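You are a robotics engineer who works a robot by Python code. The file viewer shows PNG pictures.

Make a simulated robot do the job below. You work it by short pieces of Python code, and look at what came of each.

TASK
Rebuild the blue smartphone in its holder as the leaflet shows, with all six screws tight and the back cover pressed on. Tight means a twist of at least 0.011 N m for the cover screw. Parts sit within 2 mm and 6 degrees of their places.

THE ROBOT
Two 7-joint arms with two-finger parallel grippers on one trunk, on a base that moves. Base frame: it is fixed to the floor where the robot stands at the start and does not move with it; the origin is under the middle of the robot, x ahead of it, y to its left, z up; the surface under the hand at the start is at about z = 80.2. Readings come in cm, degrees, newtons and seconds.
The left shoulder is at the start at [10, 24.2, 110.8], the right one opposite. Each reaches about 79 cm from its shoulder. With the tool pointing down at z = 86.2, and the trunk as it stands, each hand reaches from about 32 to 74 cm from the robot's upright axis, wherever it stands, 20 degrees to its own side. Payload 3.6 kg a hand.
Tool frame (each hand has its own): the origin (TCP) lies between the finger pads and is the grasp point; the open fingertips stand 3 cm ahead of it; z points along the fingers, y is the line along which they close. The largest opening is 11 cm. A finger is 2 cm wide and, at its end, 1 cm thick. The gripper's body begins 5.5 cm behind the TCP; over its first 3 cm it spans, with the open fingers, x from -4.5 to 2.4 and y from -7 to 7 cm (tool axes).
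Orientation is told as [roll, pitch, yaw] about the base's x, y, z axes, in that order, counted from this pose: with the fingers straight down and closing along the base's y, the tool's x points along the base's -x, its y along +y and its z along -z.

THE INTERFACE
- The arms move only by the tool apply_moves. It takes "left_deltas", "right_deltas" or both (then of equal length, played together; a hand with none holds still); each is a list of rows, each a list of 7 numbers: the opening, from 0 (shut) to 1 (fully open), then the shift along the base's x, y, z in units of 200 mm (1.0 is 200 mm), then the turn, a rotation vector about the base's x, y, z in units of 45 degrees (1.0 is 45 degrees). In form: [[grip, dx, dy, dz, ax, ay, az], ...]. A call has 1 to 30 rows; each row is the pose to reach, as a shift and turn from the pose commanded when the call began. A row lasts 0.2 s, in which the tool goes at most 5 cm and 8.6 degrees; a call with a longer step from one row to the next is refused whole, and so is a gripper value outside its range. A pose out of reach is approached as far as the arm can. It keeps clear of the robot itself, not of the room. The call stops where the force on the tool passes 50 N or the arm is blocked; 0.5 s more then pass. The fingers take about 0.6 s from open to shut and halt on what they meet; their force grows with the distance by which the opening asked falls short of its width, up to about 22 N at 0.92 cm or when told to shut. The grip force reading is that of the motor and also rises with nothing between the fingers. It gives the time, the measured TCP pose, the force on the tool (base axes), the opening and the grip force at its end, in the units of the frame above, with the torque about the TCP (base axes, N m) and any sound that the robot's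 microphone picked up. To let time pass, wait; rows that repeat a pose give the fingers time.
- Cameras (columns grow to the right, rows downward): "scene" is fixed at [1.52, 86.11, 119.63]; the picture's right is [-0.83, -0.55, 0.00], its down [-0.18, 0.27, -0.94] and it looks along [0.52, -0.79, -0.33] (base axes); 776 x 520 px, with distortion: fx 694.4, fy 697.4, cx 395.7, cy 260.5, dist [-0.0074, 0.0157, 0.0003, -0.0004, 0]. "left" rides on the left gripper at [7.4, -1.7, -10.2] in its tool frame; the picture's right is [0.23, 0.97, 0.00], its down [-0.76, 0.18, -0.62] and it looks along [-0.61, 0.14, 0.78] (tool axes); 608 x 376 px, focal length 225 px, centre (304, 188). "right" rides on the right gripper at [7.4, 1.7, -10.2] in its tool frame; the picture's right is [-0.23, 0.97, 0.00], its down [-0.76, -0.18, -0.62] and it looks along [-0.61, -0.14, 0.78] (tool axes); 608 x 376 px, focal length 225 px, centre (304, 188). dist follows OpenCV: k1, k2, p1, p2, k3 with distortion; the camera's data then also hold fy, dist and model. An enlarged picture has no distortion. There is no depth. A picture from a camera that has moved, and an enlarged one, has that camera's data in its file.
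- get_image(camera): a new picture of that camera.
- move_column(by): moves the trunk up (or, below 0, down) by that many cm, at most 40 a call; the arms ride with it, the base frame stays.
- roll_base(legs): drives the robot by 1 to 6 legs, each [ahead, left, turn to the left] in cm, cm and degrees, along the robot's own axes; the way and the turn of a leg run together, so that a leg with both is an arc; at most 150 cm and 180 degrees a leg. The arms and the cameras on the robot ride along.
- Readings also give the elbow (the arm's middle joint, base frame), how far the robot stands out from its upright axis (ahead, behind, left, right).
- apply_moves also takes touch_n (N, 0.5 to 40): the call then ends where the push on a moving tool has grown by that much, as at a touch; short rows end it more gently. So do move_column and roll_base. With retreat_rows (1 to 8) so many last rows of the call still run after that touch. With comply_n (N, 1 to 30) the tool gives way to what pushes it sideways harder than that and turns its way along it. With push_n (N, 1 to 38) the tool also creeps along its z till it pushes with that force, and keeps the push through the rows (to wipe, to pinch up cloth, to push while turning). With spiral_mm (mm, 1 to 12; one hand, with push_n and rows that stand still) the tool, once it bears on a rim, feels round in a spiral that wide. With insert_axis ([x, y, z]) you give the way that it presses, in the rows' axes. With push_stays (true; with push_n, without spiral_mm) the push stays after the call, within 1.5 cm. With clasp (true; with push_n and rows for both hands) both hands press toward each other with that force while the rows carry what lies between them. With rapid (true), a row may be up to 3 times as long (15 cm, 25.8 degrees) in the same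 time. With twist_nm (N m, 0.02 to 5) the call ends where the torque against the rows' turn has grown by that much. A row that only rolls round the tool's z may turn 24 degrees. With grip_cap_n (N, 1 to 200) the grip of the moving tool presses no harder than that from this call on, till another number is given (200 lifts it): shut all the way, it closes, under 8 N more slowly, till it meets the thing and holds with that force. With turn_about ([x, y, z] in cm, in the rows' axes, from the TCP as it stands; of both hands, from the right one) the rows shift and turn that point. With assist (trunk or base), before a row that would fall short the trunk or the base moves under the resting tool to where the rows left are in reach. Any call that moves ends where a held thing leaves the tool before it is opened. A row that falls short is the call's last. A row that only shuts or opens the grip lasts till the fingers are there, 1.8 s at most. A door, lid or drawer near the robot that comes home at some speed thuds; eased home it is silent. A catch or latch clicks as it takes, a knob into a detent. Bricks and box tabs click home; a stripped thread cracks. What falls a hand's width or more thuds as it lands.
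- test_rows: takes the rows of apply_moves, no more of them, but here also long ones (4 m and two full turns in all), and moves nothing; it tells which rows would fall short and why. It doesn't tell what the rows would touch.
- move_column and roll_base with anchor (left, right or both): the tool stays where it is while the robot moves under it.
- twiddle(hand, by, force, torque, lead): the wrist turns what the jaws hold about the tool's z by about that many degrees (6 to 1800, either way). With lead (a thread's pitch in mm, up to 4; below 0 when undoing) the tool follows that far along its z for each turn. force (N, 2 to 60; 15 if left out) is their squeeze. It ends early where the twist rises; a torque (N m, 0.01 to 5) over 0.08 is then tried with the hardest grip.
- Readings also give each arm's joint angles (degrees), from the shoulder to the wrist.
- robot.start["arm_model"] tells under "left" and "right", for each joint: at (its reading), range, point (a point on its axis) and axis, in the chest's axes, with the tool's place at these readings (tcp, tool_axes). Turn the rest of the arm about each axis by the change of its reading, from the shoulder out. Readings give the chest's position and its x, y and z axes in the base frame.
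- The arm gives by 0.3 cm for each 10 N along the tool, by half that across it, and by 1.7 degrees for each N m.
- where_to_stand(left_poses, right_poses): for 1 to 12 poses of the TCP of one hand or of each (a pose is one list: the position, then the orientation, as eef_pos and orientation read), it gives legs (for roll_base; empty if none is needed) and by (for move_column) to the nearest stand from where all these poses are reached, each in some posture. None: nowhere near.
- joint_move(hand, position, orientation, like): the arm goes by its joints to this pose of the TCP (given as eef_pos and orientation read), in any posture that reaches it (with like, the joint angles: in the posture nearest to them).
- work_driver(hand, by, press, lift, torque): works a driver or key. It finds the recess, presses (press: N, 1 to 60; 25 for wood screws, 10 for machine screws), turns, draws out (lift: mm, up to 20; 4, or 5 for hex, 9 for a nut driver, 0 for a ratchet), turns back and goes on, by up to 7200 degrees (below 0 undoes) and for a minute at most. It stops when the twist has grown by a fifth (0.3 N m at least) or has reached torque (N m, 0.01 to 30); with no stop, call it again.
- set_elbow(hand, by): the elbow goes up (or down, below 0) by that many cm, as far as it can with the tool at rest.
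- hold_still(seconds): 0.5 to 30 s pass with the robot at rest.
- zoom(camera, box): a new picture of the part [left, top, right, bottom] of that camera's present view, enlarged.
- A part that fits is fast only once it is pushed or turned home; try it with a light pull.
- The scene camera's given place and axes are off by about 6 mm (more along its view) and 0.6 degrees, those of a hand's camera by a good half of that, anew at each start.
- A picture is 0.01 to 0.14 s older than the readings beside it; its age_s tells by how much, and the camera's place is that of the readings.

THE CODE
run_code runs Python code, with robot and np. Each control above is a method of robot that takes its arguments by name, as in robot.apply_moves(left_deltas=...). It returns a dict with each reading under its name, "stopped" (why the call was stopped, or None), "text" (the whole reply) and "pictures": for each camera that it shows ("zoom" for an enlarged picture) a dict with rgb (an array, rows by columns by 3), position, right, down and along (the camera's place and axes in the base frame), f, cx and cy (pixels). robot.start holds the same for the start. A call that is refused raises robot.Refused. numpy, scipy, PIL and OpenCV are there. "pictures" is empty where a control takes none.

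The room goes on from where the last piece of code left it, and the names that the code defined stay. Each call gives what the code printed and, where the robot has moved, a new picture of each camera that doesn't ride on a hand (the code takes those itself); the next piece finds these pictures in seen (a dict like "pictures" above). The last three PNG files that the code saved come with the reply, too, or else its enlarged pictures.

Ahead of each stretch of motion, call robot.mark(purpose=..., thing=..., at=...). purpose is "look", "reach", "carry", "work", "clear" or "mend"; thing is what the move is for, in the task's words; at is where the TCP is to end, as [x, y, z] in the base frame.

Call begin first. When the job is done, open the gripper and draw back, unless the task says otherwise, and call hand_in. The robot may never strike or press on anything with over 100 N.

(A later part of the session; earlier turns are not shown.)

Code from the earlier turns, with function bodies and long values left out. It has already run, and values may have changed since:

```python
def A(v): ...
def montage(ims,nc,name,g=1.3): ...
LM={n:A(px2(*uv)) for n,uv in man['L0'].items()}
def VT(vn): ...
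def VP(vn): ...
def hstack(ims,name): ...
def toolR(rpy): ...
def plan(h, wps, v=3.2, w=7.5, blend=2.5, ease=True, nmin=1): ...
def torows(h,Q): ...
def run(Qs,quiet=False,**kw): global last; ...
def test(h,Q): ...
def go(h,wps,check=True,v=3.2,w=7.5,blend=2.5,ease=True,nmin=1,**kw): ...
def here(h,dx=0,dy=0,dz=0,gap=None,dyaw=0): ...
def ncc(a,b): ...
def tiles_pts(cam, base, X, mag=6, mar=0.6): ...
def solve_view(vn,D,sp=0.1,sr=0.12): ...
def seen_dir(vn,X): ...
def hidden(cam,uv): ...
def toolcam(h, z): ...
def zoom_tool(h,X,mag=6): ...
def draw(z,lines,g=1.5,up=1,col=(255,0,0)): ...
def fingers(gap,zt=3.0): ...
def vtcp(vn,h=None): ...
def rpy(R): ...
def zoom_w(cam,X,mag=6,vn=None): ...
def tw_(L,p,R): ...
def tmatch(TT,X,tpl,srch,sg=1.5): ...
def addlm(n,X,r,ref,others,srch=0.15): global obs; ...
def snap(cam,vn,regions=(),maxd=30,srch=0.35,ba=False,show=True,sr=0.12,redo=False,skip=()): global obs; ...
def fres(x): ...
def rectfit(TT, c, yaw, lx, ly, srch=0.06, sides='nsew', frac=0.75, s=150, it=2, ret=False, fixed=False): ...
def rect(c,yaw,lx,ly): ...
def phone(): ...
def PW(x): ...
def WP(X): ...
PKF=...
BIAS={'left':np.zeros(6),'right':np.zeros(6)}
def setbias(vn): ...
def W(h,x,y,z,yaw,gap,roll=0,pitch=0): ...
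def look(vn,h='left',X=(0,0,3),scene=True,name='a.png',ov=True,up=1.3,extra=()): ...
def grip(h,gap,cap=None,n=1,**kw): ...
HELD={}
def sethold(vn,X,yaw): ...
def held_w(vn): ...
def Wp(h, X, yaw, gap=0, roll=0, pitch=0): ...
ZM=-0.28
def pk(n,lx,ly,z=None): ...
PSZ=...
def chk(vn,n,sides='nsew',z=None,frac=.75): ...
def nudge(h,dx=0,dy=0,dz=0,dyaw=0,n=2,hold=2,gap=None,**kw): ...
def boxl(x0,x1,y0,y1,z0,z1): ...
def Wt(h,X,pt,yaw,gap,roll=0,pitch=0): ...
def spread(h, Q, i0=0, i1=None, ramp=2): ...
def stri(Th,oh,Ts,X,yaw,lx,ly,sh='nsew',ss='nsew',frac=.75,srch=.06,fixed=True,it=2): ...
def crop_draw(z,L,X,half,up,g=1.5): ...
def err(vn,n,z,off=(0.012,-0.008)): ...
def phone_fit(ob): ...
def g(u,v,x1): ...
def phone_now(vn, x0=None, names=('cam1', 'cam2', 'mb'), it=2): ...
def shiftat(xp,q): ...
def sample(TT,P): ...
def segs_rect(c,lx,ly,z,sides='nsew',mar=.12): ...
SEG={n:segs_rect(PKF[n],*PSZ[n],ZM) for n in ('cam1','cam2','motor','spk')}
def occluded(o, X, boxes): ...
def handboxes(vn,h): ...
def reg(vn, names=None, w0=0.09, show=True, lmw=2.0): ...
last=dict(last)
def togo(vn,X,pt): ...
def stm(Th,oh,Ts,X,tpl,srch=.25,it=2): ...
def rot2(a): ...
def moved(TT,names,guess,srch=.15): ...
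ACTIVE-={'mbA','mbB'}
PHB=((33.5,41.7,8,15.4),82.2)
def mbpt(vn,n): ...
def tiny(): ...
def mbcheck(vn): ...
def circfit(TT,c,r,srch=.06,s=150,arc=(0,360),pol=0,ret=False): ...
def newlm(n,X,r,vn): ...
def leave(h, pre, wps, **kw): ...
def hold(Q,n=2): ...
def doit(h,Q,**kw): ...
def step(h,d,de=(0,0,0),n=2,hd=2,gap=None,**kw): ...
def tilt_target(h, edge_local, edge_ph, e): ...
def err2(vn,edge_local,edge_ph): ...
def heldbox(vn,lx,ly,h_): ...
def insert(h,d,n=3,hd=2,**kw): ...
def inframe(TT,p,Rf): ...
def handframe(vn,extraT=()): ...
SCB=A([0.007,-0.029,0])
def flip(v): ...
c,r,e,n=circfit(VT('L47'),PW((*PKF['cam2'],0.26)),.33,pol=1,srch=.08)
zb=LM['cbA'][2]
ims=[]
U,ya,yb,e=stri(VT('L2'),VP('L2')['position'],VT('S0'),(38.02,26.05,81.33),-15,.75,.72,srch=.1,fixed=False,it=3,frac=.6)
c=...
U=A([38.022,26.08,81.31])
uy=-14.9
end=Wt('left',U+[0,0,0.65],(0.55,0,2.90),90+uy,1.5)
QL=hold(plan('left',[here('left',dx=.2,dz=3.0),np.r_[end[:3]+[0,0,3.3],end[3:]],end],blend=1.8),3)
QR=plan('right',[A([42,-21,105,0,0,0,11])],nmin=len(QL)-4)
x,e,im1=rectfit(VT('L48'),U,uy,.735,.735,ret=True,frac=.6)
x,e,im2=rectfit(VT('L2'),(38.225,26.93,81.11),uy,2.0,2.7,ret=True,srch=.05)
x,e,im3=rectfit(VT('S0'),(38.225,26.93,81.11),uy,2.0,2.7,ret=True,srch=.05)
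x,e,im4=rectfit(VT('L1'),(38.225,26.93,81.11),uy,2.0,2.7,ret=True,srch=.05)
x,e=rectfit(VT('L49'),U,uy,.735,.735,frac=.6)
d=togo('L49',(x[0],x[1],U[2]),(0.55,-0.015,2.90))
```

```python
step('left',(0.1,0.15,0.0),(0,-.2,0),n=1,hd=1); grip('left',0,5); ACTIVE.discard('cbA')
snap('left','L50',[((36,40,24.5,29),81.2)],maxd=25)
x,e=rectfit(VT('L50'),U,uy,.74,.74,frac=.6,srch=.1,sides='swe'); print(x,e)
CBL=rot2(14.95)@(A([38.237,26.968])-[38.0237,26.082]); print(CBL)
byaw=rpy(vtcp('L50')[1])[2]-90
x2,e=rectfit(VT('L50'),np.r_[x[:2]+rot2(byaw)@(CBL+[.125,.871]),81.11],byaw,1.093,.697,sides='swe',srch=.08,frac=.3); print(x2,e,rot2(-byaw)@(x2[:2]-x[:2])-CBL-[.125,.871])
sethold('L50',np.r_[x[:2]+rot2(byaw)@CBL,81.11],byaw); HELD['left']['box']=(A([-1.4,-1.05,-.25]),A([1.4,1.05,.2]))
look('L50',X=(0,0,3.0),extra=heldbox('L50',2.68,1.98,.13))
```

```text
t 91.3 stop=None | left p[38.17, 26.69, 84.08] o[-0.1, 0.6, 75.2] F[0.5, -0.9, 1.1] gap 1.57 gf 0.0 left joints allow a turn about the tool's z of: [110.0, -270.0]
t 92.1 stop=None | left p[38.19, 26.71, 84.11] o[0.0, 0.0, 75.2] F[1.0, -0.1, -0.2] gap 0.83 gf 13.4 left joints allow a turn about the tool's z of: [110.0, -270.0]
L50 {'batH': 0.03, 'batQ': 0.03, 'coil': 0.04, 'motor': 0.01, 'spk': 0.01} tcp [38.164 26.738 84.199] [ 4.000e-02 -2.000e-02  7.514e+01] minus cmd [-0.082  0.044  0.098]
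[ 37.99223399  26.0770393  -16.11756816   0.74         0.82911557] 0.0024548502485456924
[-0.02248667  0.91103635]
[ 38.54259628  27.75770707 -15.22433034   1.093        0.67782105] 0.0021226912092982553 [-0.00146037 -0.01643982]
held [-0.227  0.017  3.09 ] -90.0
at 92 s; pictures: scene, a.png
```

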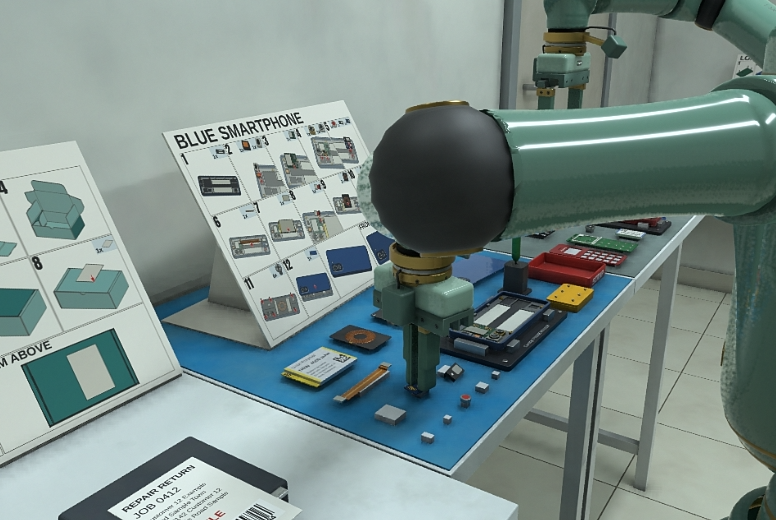

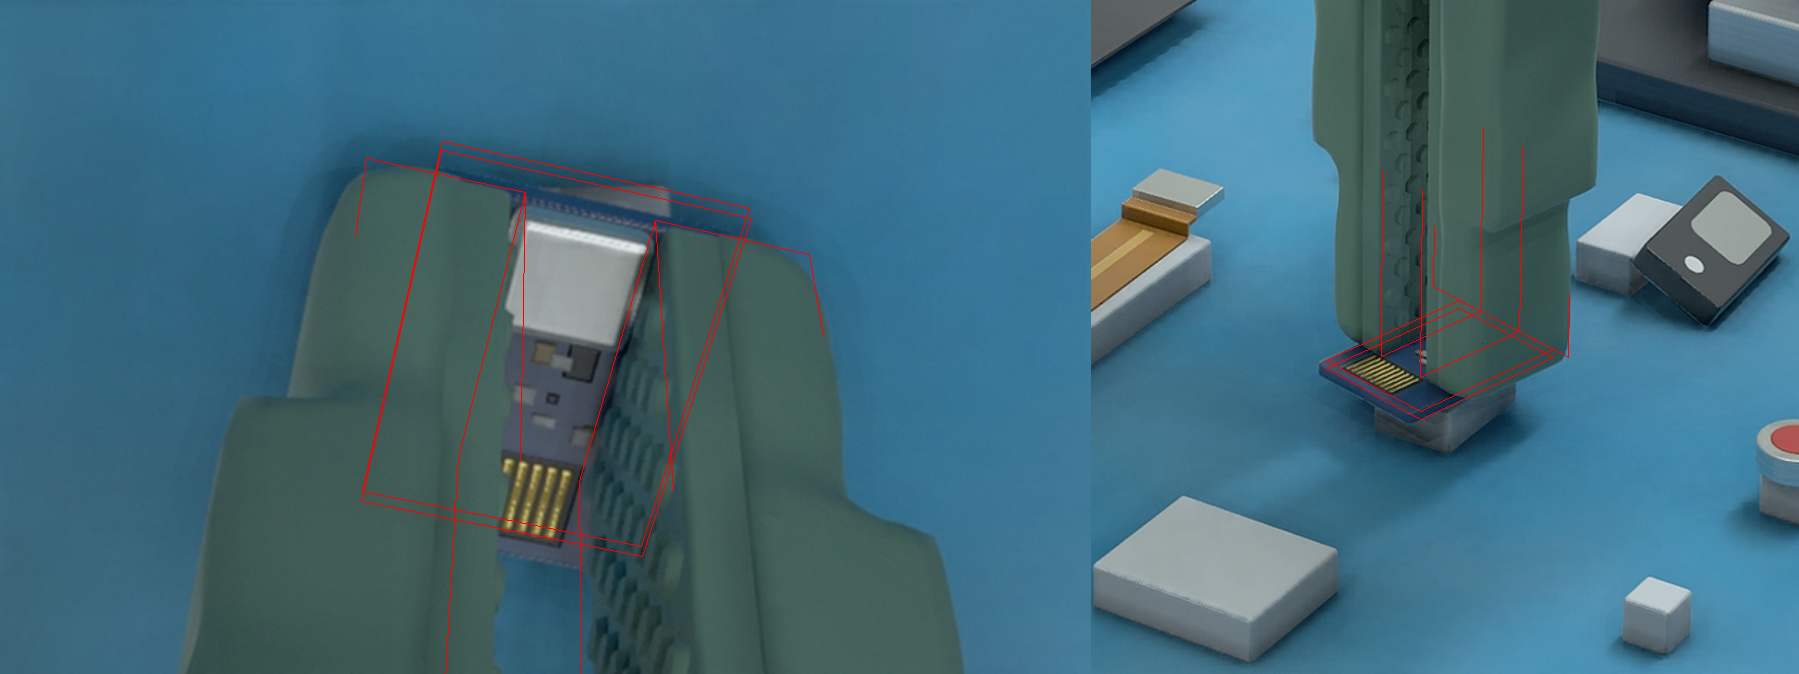

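```python
Th,Ts=handframe('L50')
x,e,im1=rectfit(Th,(-0.45,0,-2.89),0,.74,.74,frac=.5,srch=.1,sides='nsw',ret=True); print(x,e)
x2,e,im2=rectfit(Th,(1.33,-0.12,-3.09),0,.697,1.093,frac=.25,srch=.08,sides='ns',ret=True); print(x2,e)
x3,e,im3=rectfit(Ts,(1.33,-0.12,-3.09),0,.697,1.093,frac=.7,srch=.1,sides='new',ret=True); print(x3,e)
hstack([im1,im2,im3],'a.png')
for vn in ('R3','R1'):
  for z in (0.3,):
    ys=np.arange(-10,-9.1,.02); V,_=sample(VT(vn),A([PW((2.6,y,z)) for y in ys])[None].repeat(2,0)); print(vn,[(round(y,2),int(v[2]),int(v[0])) for y,v in zip(ys,V[0])],WP(VP(vn)['position']))
```

```text
[-0.50778714 -0.00935953 -0.00957911  0.74467056  0.74      ] 0.0013849572935233367
[ 1.33757692 -0.11814172 13.79076617  0.64834955  1.093     ] 0.004699462390877374
[ 1.34737525 -0.12439725 -4.67164528  0.697       1.04185655] 0.010433570625555277
R3 [(np.float64(-10.0), 39, 31), (np.float64(-9.98), 39, 30), (np.float64(-9.96), 38, 30), (np.float64(-9.94), 38, 30), (np.float64(-9.92), 38, 29), (np.float64(-9.9), 37, 26), (np.float64(-9.88), 36, 22), (np.float64(-9.86), 36, 18), (np.float64(-9.84), 38, 18), (np.float64(-9.82), 40, 18), (np.float64(-9.8), 42, 17), (np.float64(-9.78), 45, 17), (np.float64(-9.76), 51, 20), (np.float64(-9.74), 63, 27), (np.float64(-9.72), 77, 38), (np.float64(-9.7), 88, 49), (np.float64(-9.68), 92, 53), (np.float64(-9.66), 92, 53), (np.float64(-9.64), 91, 53), (np.float64(-9.62), 91, 53), (np.float64(-9.6), 91, 53), (np.float64(-9.58), 92, 54), (np.float64(-9.56), 92, 54), (np.float64(-9.54), 91, 54), (np.float64(-9.52), 91, 53), (np.float64(-9.5), 90, 53), (np.float64(-9.48), 86, 53), (np.float64(-9.46), 81, 54), (np.float64(-9.44), 81, 61), (np.float64(-9.42), 85, 72), (np.float64(-9.4), 85, 76), (np.float64(-9.38), 73, 67), (np.float64(-9.36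), 52, 46), (np.float64(-9.34), 35, 31), (np.float64(-9.32), 33, 29), (np.float64(-9.3), 34, 30), (np.float64(-9.28), 35, 31), (np.float64(-9.26), 36, 32), (np.float64(-9.24), 37, 33), (np.float64(-9.22), 38, 34), (np.float64(-9.2), 39, 35), (np.float64(-9.18), 40, 36), (np.float64(-9.16), 41, 37), (np.float64(-9.14), 42, 37), (np.float64(-9.12), 42, 38), (np.float64(-9.1), 43, 38)] [ -2.42083972 -14.9209122   34.05240298]
R1 [(np.float64(-10.0), 43, 35), (np.float64(-9.98), 42, 34), (np.float64(-9.96), 40, 33), (np.float64(-9.94), 39, 32), (np.float64(-9.92), 39, 31), (np.float64(-9.9), 38, 30), (np.float64(-9.88), 37, 27), (np.float64(-9.86), 36, 24), (np.float64(-9.84), 35, 20), (np.float64(-9.82), 37, 18), (np.float64(-9.8), 39, 18), (np.float64(-9.78), 41, 18), (np.float64(-9.76), 43, 18), (np.float64(-9.74), 47, 19), (np.float64(-9.72), 55, 22), (np.float64(-9.7), 68, 29), (np.float64(-9.68), 80, 39), (np.float64(-9.66), 90, 48), (np.float64(-9.64), 94, 53), (np.float64(-9.62), 94, 55), (np.float64(-9.6), 94, 55), (np.float64(-9.58), 95, 55), (np.float64(-9.56), 95, 56), (np.float64(-9.54), 95, 56), (np.float64(-9.52), 95, 56), (np.float64(-9.5), 95, 56), (np.float64(-9.48), 94, 56), (np.float64(-9.46), 92, 55), (np.float64(-9.44), 89, 55), (np.float64(-9.42), 88, 60), (np.float64(-9.4), 94, 74), (np.float64(-9.38), 98, 85), (np.float64(-9.36), 96, 86), (np.float64(-9.34), 79, 71), (np.float64(-9.32), 54, 49), (np.float64(-9.3), 40, 36), (np.float64(-9.28), 37, 34), (np.float64(-9.26), 38, 34), (np.float64(-9.24), 39, 35), (np.float64(-9.22), 40, 36), (np.float64(-9.2), 41, 37), (np.float64(-9.18), 42, 38), (np.float64(-9.16), 44, 39), (np.float64(-9.14), 45, 40), (np.float64(-9.12), 45, 41), (np.float64(-9.1), 46, 41)] [ -2.42926377 -14.88792732  34.03531894]
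at 92 s; pictures: a.png
```

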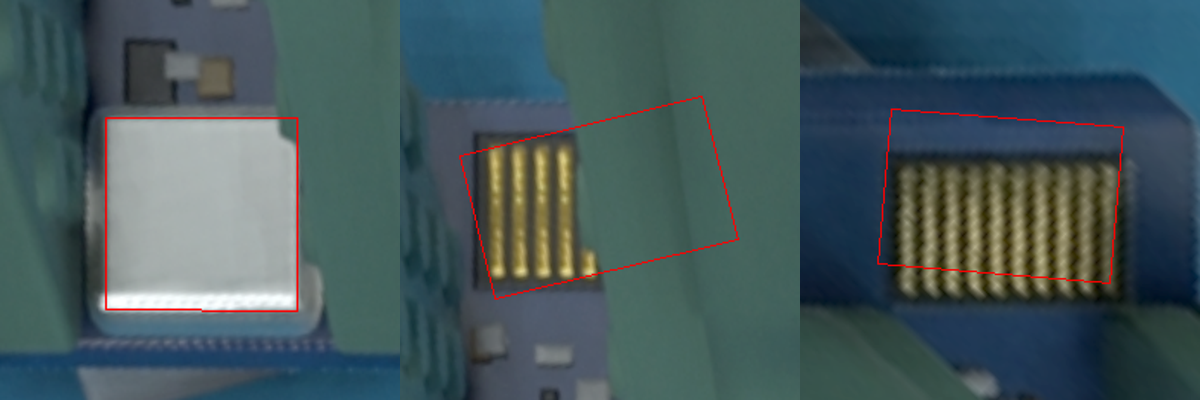

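```python
HELD['left']['pt']=A([-0.385,0.012,3.052])
BIAS['left']=A([0.11,-0.08,-0.08,0.0,0.0,0.1])
tgt=PW((*PKF['cb'],-0.33)); end=Wp('left',tgt+[0,0,0.85],phone()[2])
robot.mark(purpose='carry',thing='charging board (step 5)',at=(end[:3]-[0,0,.85]).tolist())
doit('left',hold(plan('left',[here('left',dz=3.8),np.r_[end[:3]+[0,0,1.8],end[3:]],end],blend=1.6),3))
PHC=((33.5,41.7,-1.5,4),82.2)
snap('left','L51',[PHC],maxd=25); reg('L51',lmw=2); d=err('L51','cb',-0.33,off=(0,0))
look('L51',X=(0,0,3.3),extra=heldbox('L51',2.68,1.98,.13)+[pk('cb',2.05,2.75)],ov=False)
```

```text
t 95.4 stop=None | left p[37.53, 0.37, 85.78] o[0.1, -0.2, 89.9] F[-0.6, 0.0, 0.7] gap 0.82 gf 14.2 left joints allow a turn about the tool's z of: [150.0, -220.0]
L51 {'HS3': 0.03, 'S1': 0.03, 'S2': 0.02} tcp [37.308  0.25  85.946] [ 1.500e-01 -7.000e-02  8.979e+01] minus cmd [-0.228  0.037  0.048]
L51 edges 42 med mm 0.019 tcp [37.26   0.224 85.874] [ 1.200e-01 -8.000e-02  8.988e+01] minus cmd [-0.276  0.011 -0.024]
to go [ 0.173  0.064 -0.747] yaw -0.09
at 95 s; pictures: scene, a.png
```

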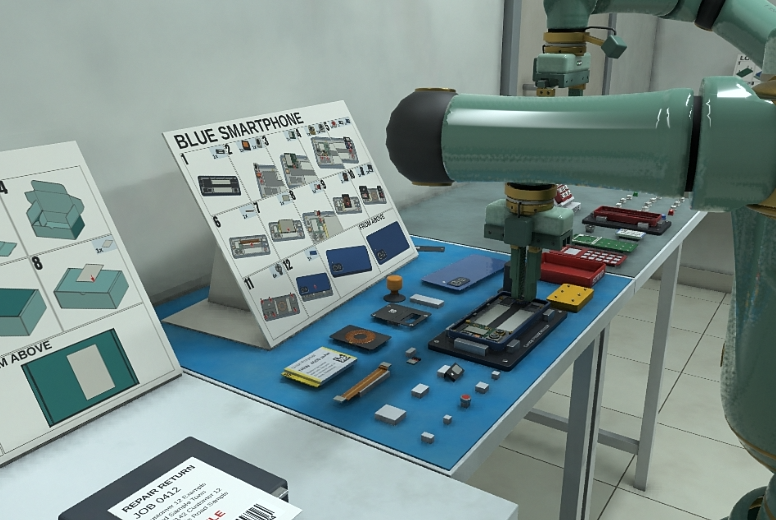

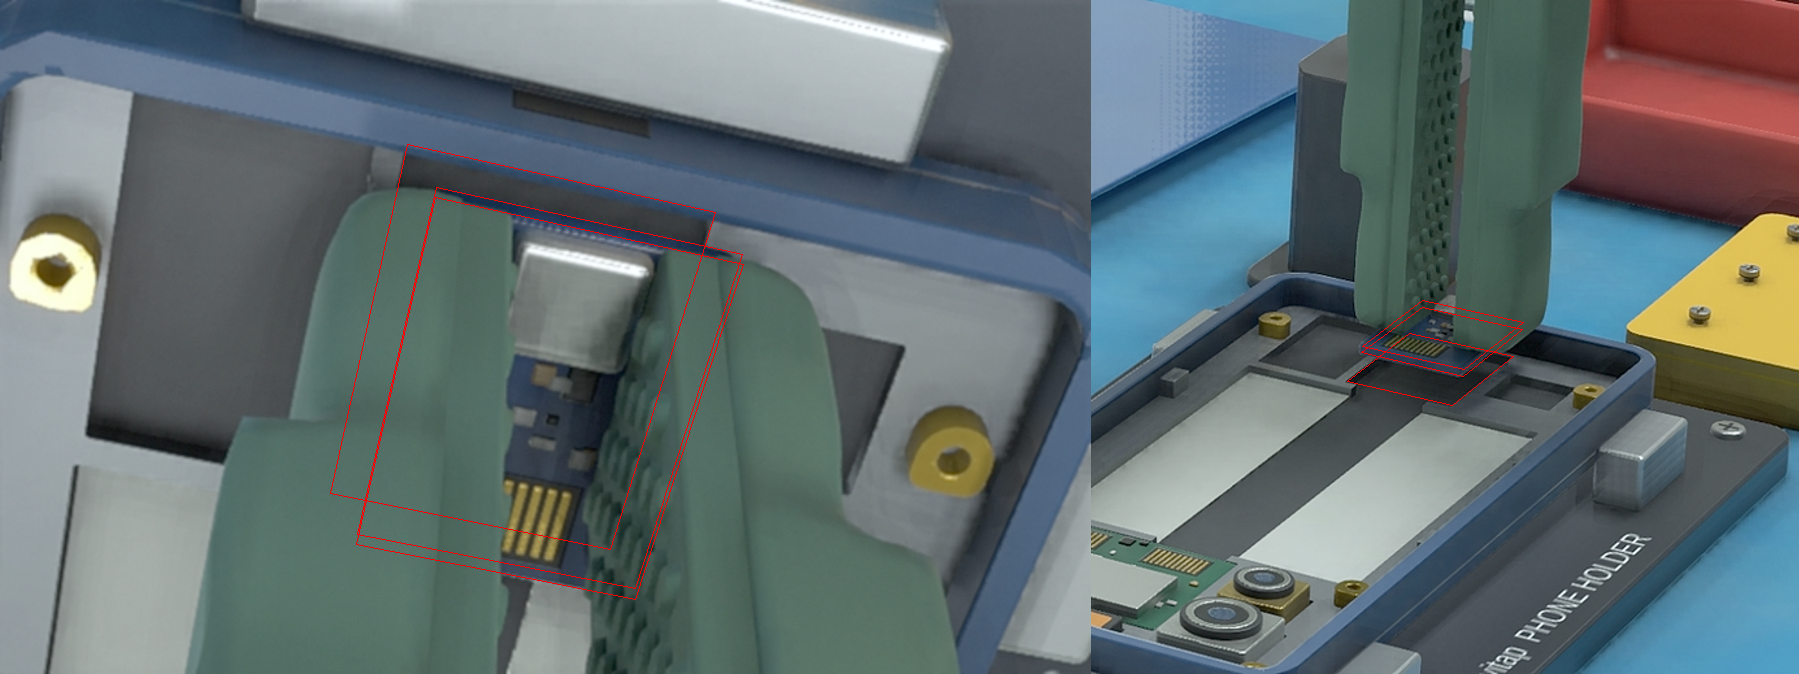

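```python
_hb=handboxes
def handboxes(vn,h):
    o_,Rp,_=phone()
    return _hb(vn,h)+[(o_,Rp,(-3.9,-9.8,-.27),(3.9,-9.40,.34)),(o_,Rp,(-3.9,6.26,-.27),(3.9,6.65,.34)),(o_,Rp,(-3.9,-9.8,-.27),(-3.53,6.65,.34)),(o_,Rp,(3.53,-9.8,-.27),(3.9,6.65,.34))]
def bosses(vn,names):
    for n in names:
        c,r,e,k=circfit(VT(vn),LM[n],.105,pol=1,srch=.05); c2,r2,e2,k2=circfit(VT(vn),LM[n],.275,srch=.05)
        print(n,'hole',np.round(c-LM[n],3)[:2],round(r,3),round(e,4),'outer',np.round(c2-LM[n],3)[:2],round(r2,3),round(e2,4))
reg('L51',lmw=2); d=err('L51','cb',-0.33,off=(0,0)); bosses('L51',['B3','B6'])
zs=dict(zoom_w('scene',PW((0,-8,0)))); zs['position']=zs['position']+SCB
for n in ('spk','motor'):
    x,e=rectfit([zs],PW((*PKF[n],ZM)),phone()[2],*PSZ[n],srch=.1); print('scene',n,np.round(WP((x[0],x[1],0))[:2]-PKF[n],3),np.round(x[2:],3))
X,yw=held_w('L51'); G=X+np.r_[rot2(yw)@A([.125,.871]),0]
x,e,im=rectfit([zs],G,yw,1.093,.697,sides='nsw',srch=.1,ret=True); print('scene contact',np.round(x[:2]-G[:2],3),x[2:])
x,e,im2=rectfit(VT('L51'),G,yw,1.093,.697,sides='s',srch=.05,ret=True); print('hand contact',np.round(x[:2]-G[:2],3),x[2:])
x,e=rectfit(VT('L51'),X,yw,1.98,2.68,sides='w',srch=.05,frac=.15); print('hand end',np.round(x[:2]-X[:2],3),x[2:])
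hstack([im,im2],'a.png')
```

```text
L51 edges 30 med mm 0.011 tcp [37.253  0.247 85.937] [ 7.000e-02 -1.100e-01  8.997e+01] minus cmd [-0.282  0.034  0.039]
to go [ 0.177  0.041 -0.81 ] yaw -0.19
B3 hole [-0.01   0.006] 0.122 0.0039 outer [-0.004  0.017] 0.277 0.0033
B6 hole [-0.008  0.039] 0.112 0.0013 outer [-0.008  0.035] 0.275 0.0023
scene spk [0.02  0.015] [-0.196  1.554  2.755]
scene motor [0.024 0.03 ] [-0.213  1.259  1.24 ]
scene contact [-0.066 -0.001] [-8.6902687   1.05053305  0.697     ]
hand contact [-0.001  0.   ] [-1.68297028  1.093       0.697     ]
hand end [-0.019 -0.049] [-21.44401334   1.98         2.68      ]
at 95 s; pictures: a.png
```

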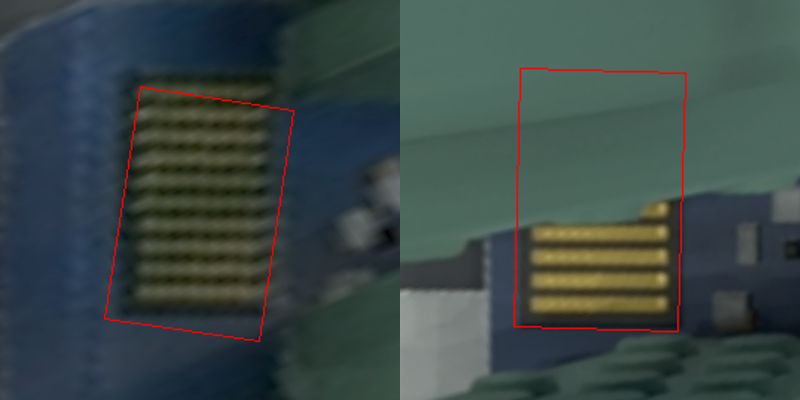

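```python
step('left',(0.14,0.02,-0.58),(0,.1,-.1),n=3,hd=3)
snap('left','L52',[PHC],maxd=25); reg('L52',lmw=2); d=err('L52','cb',-0.33,off=(0,0)); bosses('L52',['B3','B6'])
look('L52',X=(0,0,3.3),extra=heldbox('L52',2.68,1.98,.13)+[pk('cb',2.05,2.75)],ov=False)
```

```text
t 96.7 stop=None | left p[37.64, 0.2, 85.23] o[0.1, -0.2, 89.9] F[-0.2, 0.3, -0.2] gap 0.82 gf 13.7 left joints allow a turn about the tool's z of: [150.0, -220.0]
L52 {'HS3': 0.08, 'S1': 0.06, 'S2': 0.03} tcp [37.422  0.221 85.379] [ 6.00e-02 -1.30e-01  8.98e+01] minus cmd [-0.254 -0.012  0.06 ]
L52 edges 30 med mm 0.010 tcp [37.378  0.215 85.374] [ 1.000e-02 -1.700e-01  8.997e+01] minus cmd [-0.297 -0.019  0.056]
to go [ 0.049  0.07  -0.247] yaw -0.18
B3 hole [-0.009  0.011] 0.117 0.0043 outer [-0.004  0.018] 0.278 0.004
B6 hole [-0.007  0.033] 0.111 0.0016 outer [-0.007  0.03 ] 0.276 0.002
at 97 s; pictures: scene, a.png
```

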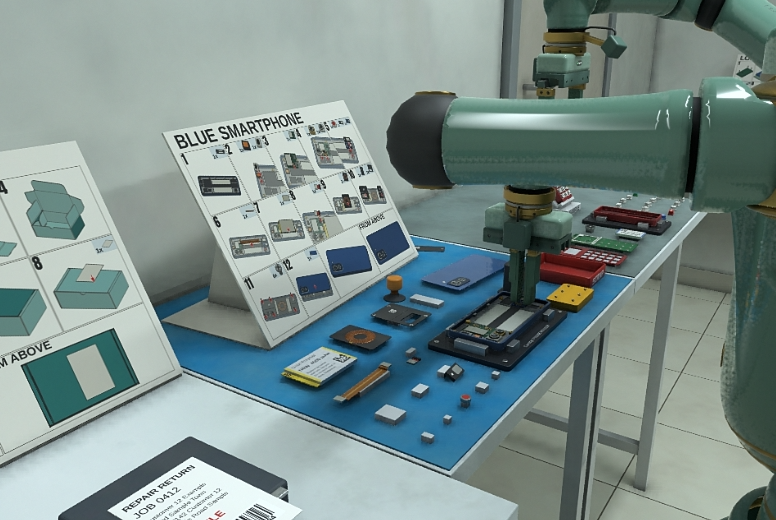

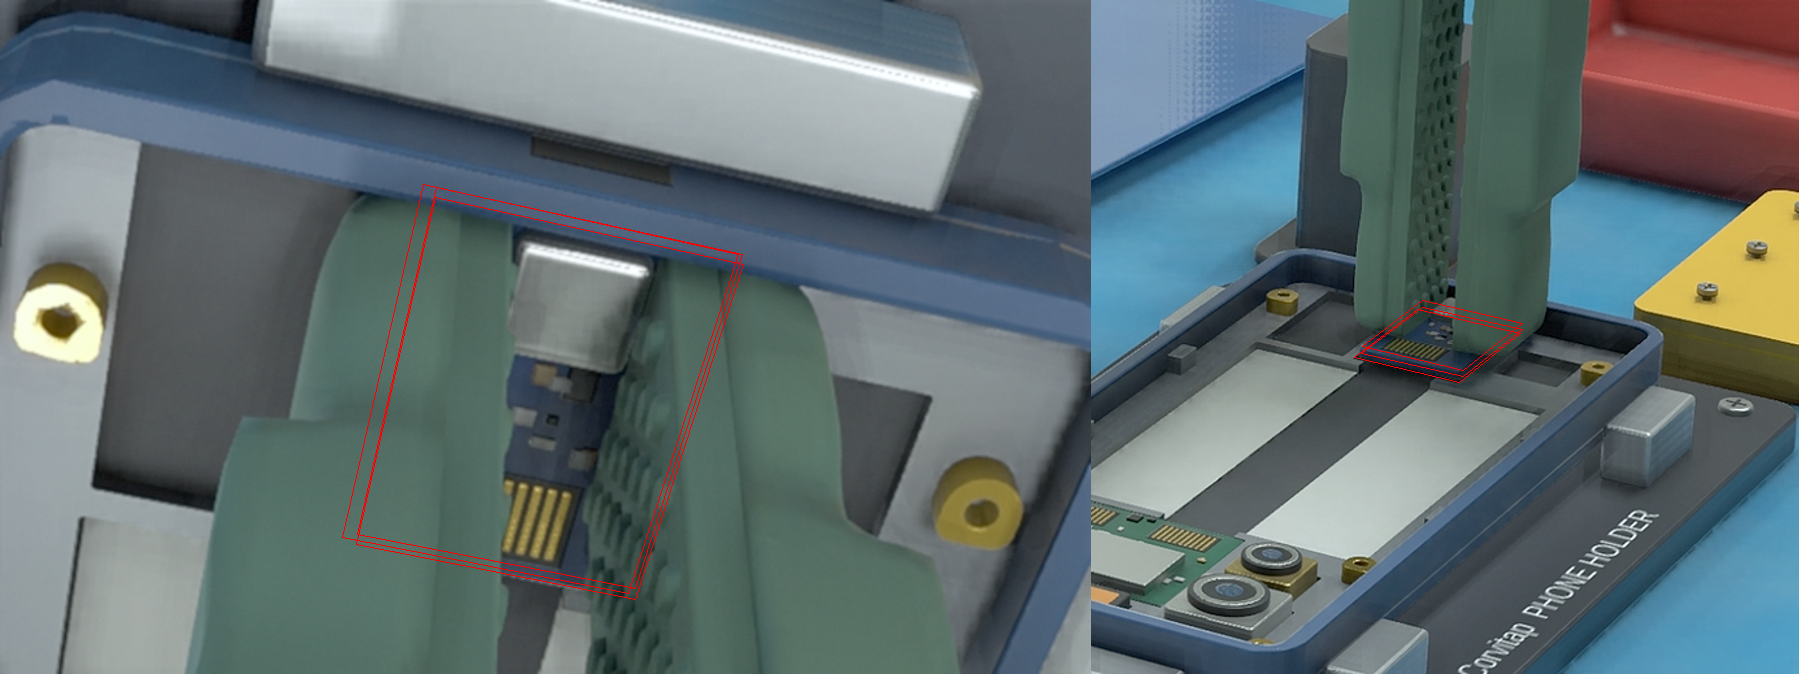

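```python
step('left',(0.045,0.075,-0.03),n=1,hd=2)
snap('left','L53',[PHC],maxd=25); reg('L53',lmw=2); d=err('L53','cb',-0.33,off=(-0.005,0.008))
if np.abs(d[:2]).max()<0.045:
    insert('left',[d[0],d[1],d[2]+0.03],n=2)
    snap('left','L54',[PHC],maxd=25); reg('L54',lmw=2); d=err('L54','cb',-0.33,off=(-0.005,0.008))
    look('L54',X=(0,0,3.3),extra=heldbox('L54',2.68,1.98,.13)[:1],ov=False)
else: tiny()
```

```text
t 97.4 stop=None | left p[37.68, 0.36, 85.36] o[0.1, -0.2, 89.9] F[1.3, 0.4, -1.5] gap 0.82 gf 14.0 left joints allow a turn about the tool's z of: [150.0, -220.0]
L53 {'HS3': 0.02, 'S1': 0.04, 'S2': 0.01} tcp [37.518  0.358 85.426] [ 4.000e-02 -8.000e-02  8.976e+01] minus cmd [-0.203  0.05   0.138]
L53 edges 31 med mm 0.016 tcp [37.466  0.351 85.43 ] [-2.000e-02 -1.300e-01  8.994e+01] minus cmd [-0.255  0.043  0.142]
to go [-0.045 -0.056 -0.303] yaw -0.16
at 97 s; pictures: scene, n.png
```

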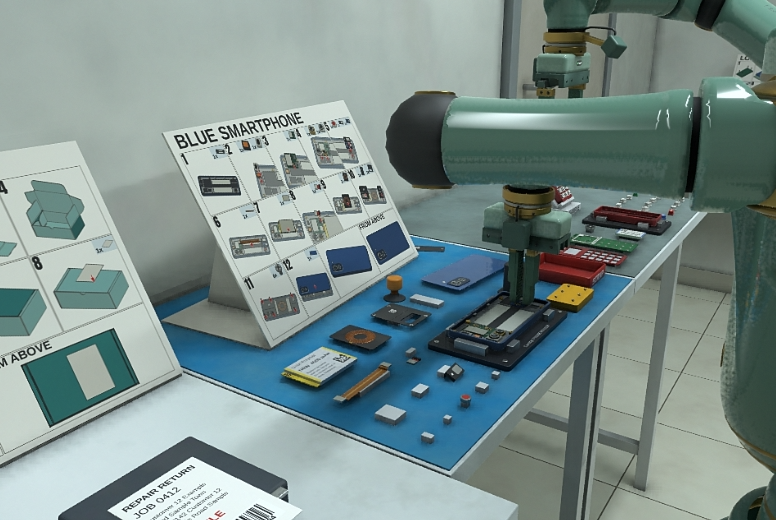

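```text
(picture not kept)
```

```python
insert('left',[-0.03,-0.04,-0.26],n=2)
snap('left','L54',[PHC],maxd=25); reg('L54',lmw=2); d=err('L54','cb',-0.33,off=(-0.005,0.008))
look('L54',X=(0,0,3.3),extra=heldbox('L54',2.68,1.98,.13)[:1],ov=False)
```

```text
t 98.5 stop=None | left p[37.7, 0.24, 85.23] o[0.1, -0.1, 89.9] F[-1.4, 0.7, 6.8] gap 0.82 gf 13.4 left joints allow a turn about the tool's z of: [150.0, -220.0]
mean [-1.26, 0.89, 6.23]
L54 {'HS3': 0.02, 'S1': 0.04, 'S2': 0.02} tcp [37.53   0.266 85.362] [-0.09 -0.14 89.75] minus cmd [-0.16  -0.002  0.334]
L54 edges 30 med mm 0.012 tcp [37.478  0.262 85.358] [-0.15 -0.18 89.92] minus cmd [-0.212 -0.007  0.33 ]
to go [-0.065  0.03  -0.231] yaw -0.13
at 99 s; pictures: scene, a.png
```

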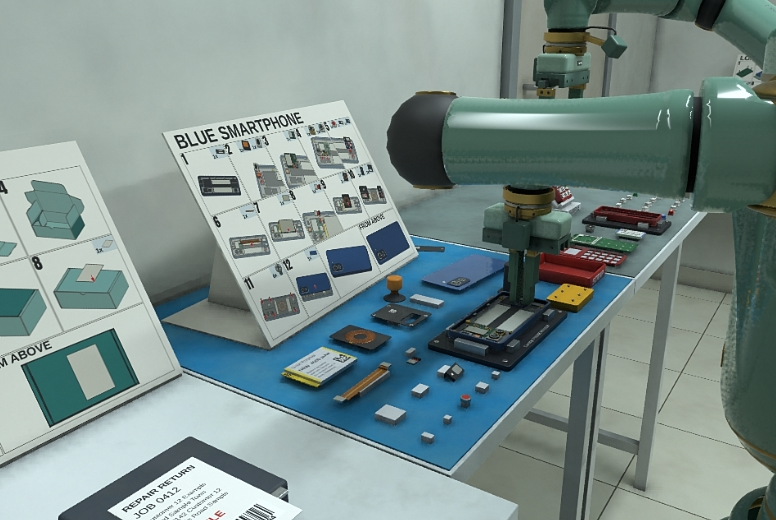

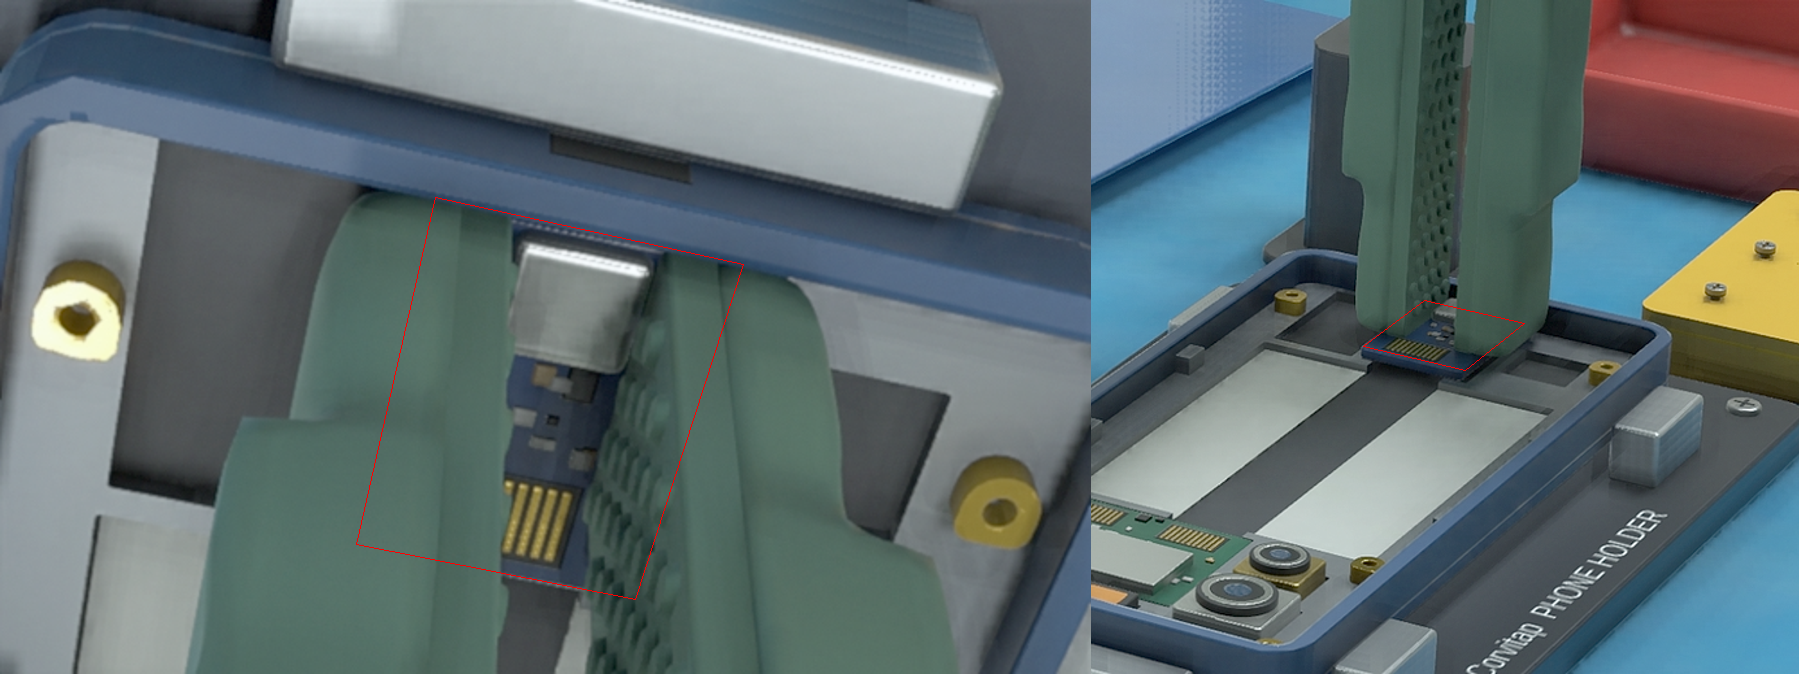

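```python
run({'left':A([here('left',-0.02,0.01,0.17),here('left',-0.06,0.025,0.17),here('left',-0.08,0.03,0.15),here('left',-0.08,0.03,0.12),here('left',-0.08,0.03,0.12)])}); print(last['left_mean force'])
snap('left','L55',[PHC],maxd=25); reg('L55',lmw=2); d=err('L55','cb',-0.31,off=(-0.005,0.008)); tiny()
```

```text
t 99.6 stop=None | left p[37.56, 0.33, 85.26] o[0.1, -0.1, 89.9] F[-0.1, -1.3, 0.7] gap 0.82 gf 13.9 left joints allow a turn about the tool's z of: [150.0, -220.0]
Traceback (most recent call last):
  File "code89", line 2, in <module>
    run({'left':A([here('left',-0.02,0.01,0.17),here('left',-0.06,0.025,0.17),here('left',-0.08,0.03,0.15),here('left',-0.08,0.03,0.12),here('left',-0.08,0.03,0.12)])}); print(last['left_mean force'])
                                                                                                                                                                                ~~~~^^^^^^^^^^^^^^^^^^^
KeyError: 'left_mean force'
at 100 s; pictures: scene
```

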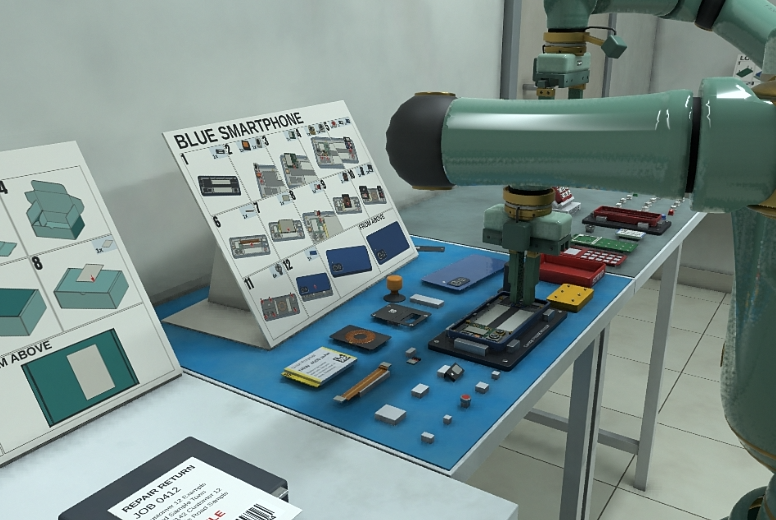

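```python
snap('left','L55',[PHC],maxd=25); reg('L55',lmw=2); d=err('L55','cb',-0.31,off=(-0.005,0.008))
look('L55',X=(0,0,3.3),extra=heldbox('L55',2.68,1.98,.13)[:1],ov=False)
```

```text
L55 {'HS3': 0.02, 'S1': 0.04, 'S2': 0.03} tcp [37.452  0.321 85.257] [ 1.00e-02 -1.10e-01  8.97e+01] minus cmd [-0.158  0.023  0.109]
L55 edges 30 med mm 0.011 tcp [37.396  0.311 85.247] [-4.000e-02 -1.300e-01  8.987e+01] minus cmd [-0.214  0.013  0.099]
to go [ 0.023 -0.017 -0.1  ] yaw -0.09
at 100 s; pictures: a.png
```

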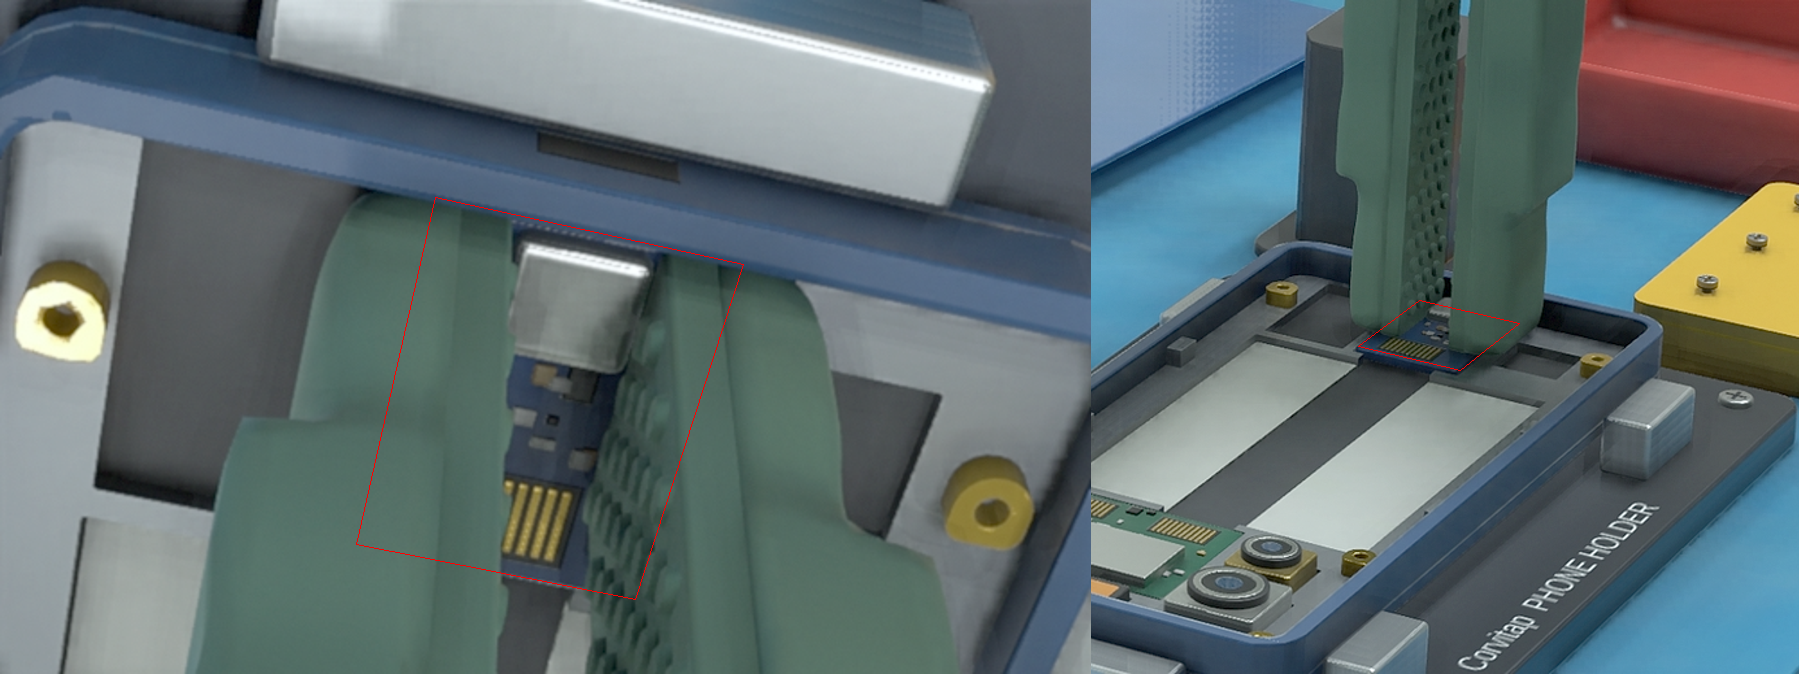

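```python
step('left',(0.01,-0.01,-0.06),n=1,hd=0); grip('left',1.3); del HELD['left']; del SEG['cb']
snap('left','L56',[PHC],maxd=25); reg('L56',lmw=2)
x,e=rectfit(VT('L56'),PW((0.022,-7.895-0.911,-0.11)),0,.74,.74,frac=.5,srch=.08); print('usb',WP((x[0],x[1],0))[:2]-[0.022,-8.806],x[2:],e)
look('L56',X=(0,0,3.3),extra=[pk('cb',2.05,2.75)],ov=False,name='b.png')
MO=LM['motor'].copy(); print(MO)
BIAS['left']=A([0.09,-0.06,-0.09,0.0,0.0,0.05])
end=Wt('left',MO+[0,0,0.6],(0.72,0,2.91),48,1.9)
robot.mark(purpose='reach',thing='vibration motor (step 5)',at=(end[:3]-[0,0,.6]).tolist())
doit('left',hold(plan('left',[here('left',dy=.15,dz=3.2),np.r_[end[:3]+[0,0,3.3],end[3:]],end],blend=1.8),3),grip_cap_n=200)
snap('left','L57',[((31,34,25,28),81.3)],maxd=25)
c,r,e,n=circfit(VT('L57'),MO,.385); print(c,r,e); c2,r,e,n=circfit(VT('L57'),MO-[0,0,.01],.59,arc=(-40,140)); print(c2,r,e)
d=togo('L57',c,(0.72,-0.015,2.91))
look('L57',X=(0,0,3.3))
```

```text
t 100.0 stop=None | left p[37.56, 0.38, 85.22] o[0.1, -0.1, 89.9] F[0.0, -1.6, 0.4] gap 0.82 gf 14.3 left joints allow a turn about the tool's z of: [150.0, -220.0]
t 100.6 stop=None | left p[37.62, 0.48, 85.08] o[-0.2, 0.4, 90.0] F[0.9, -0.2, -0.9] gap 1.32 gf 0.1 left joints allow a turn about the tool's z of: [150.0, -220.0]
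L56 {'HS3': 0.04, 'S1': 0.03, 'S2': 0.01, 'flash': 0.04, 'lens1': 0.04} tcp [37.406  0.363 85.188] [-0.17  0.33 89.82] minus cmd [-0.215  0.075  0.1  ]
L56 edges 21 med mm 0.018 tcp [37.341  0.35  85.182] [-0.31  0.32 89.91] minus cmd [-0.28   0.061  0.094]
usb [-0.04449072  0.06590961] [0.41438759 0.75683957 0.74085993] 0.0007381800798980376
[32.53800476 26.58398689 81.34179017]
t 103.9 stop=None | left p[33.17, 27.08, 84.75] o[0.2, 0.0, 48.2] F[-0.6, -0.5, -0.4] gap 1.83 gf 0.0 left joints allow a turn about the tool's z of: [90.0, -290.0]
L57 {'motor': 0.03, 'spk': 0.02} tcp [33.071 27.078 84.919] [-3.000e-02 -2.000e-02  4.805e+01] minus cmd [-0.039  0.018  0.157]
[32.5409144  26.58174415 81.34179017] 0.3921574521826215 0.0006973113882247084
[32.53802578 26.57130013 81.33179017] 0.5900549666074618 0.003664811389394007
in tool [0.724 0.065 3.577] to go [-0.062  0.05  -0.667]
at 104 s; pictures: scene, b.png, a.png
```

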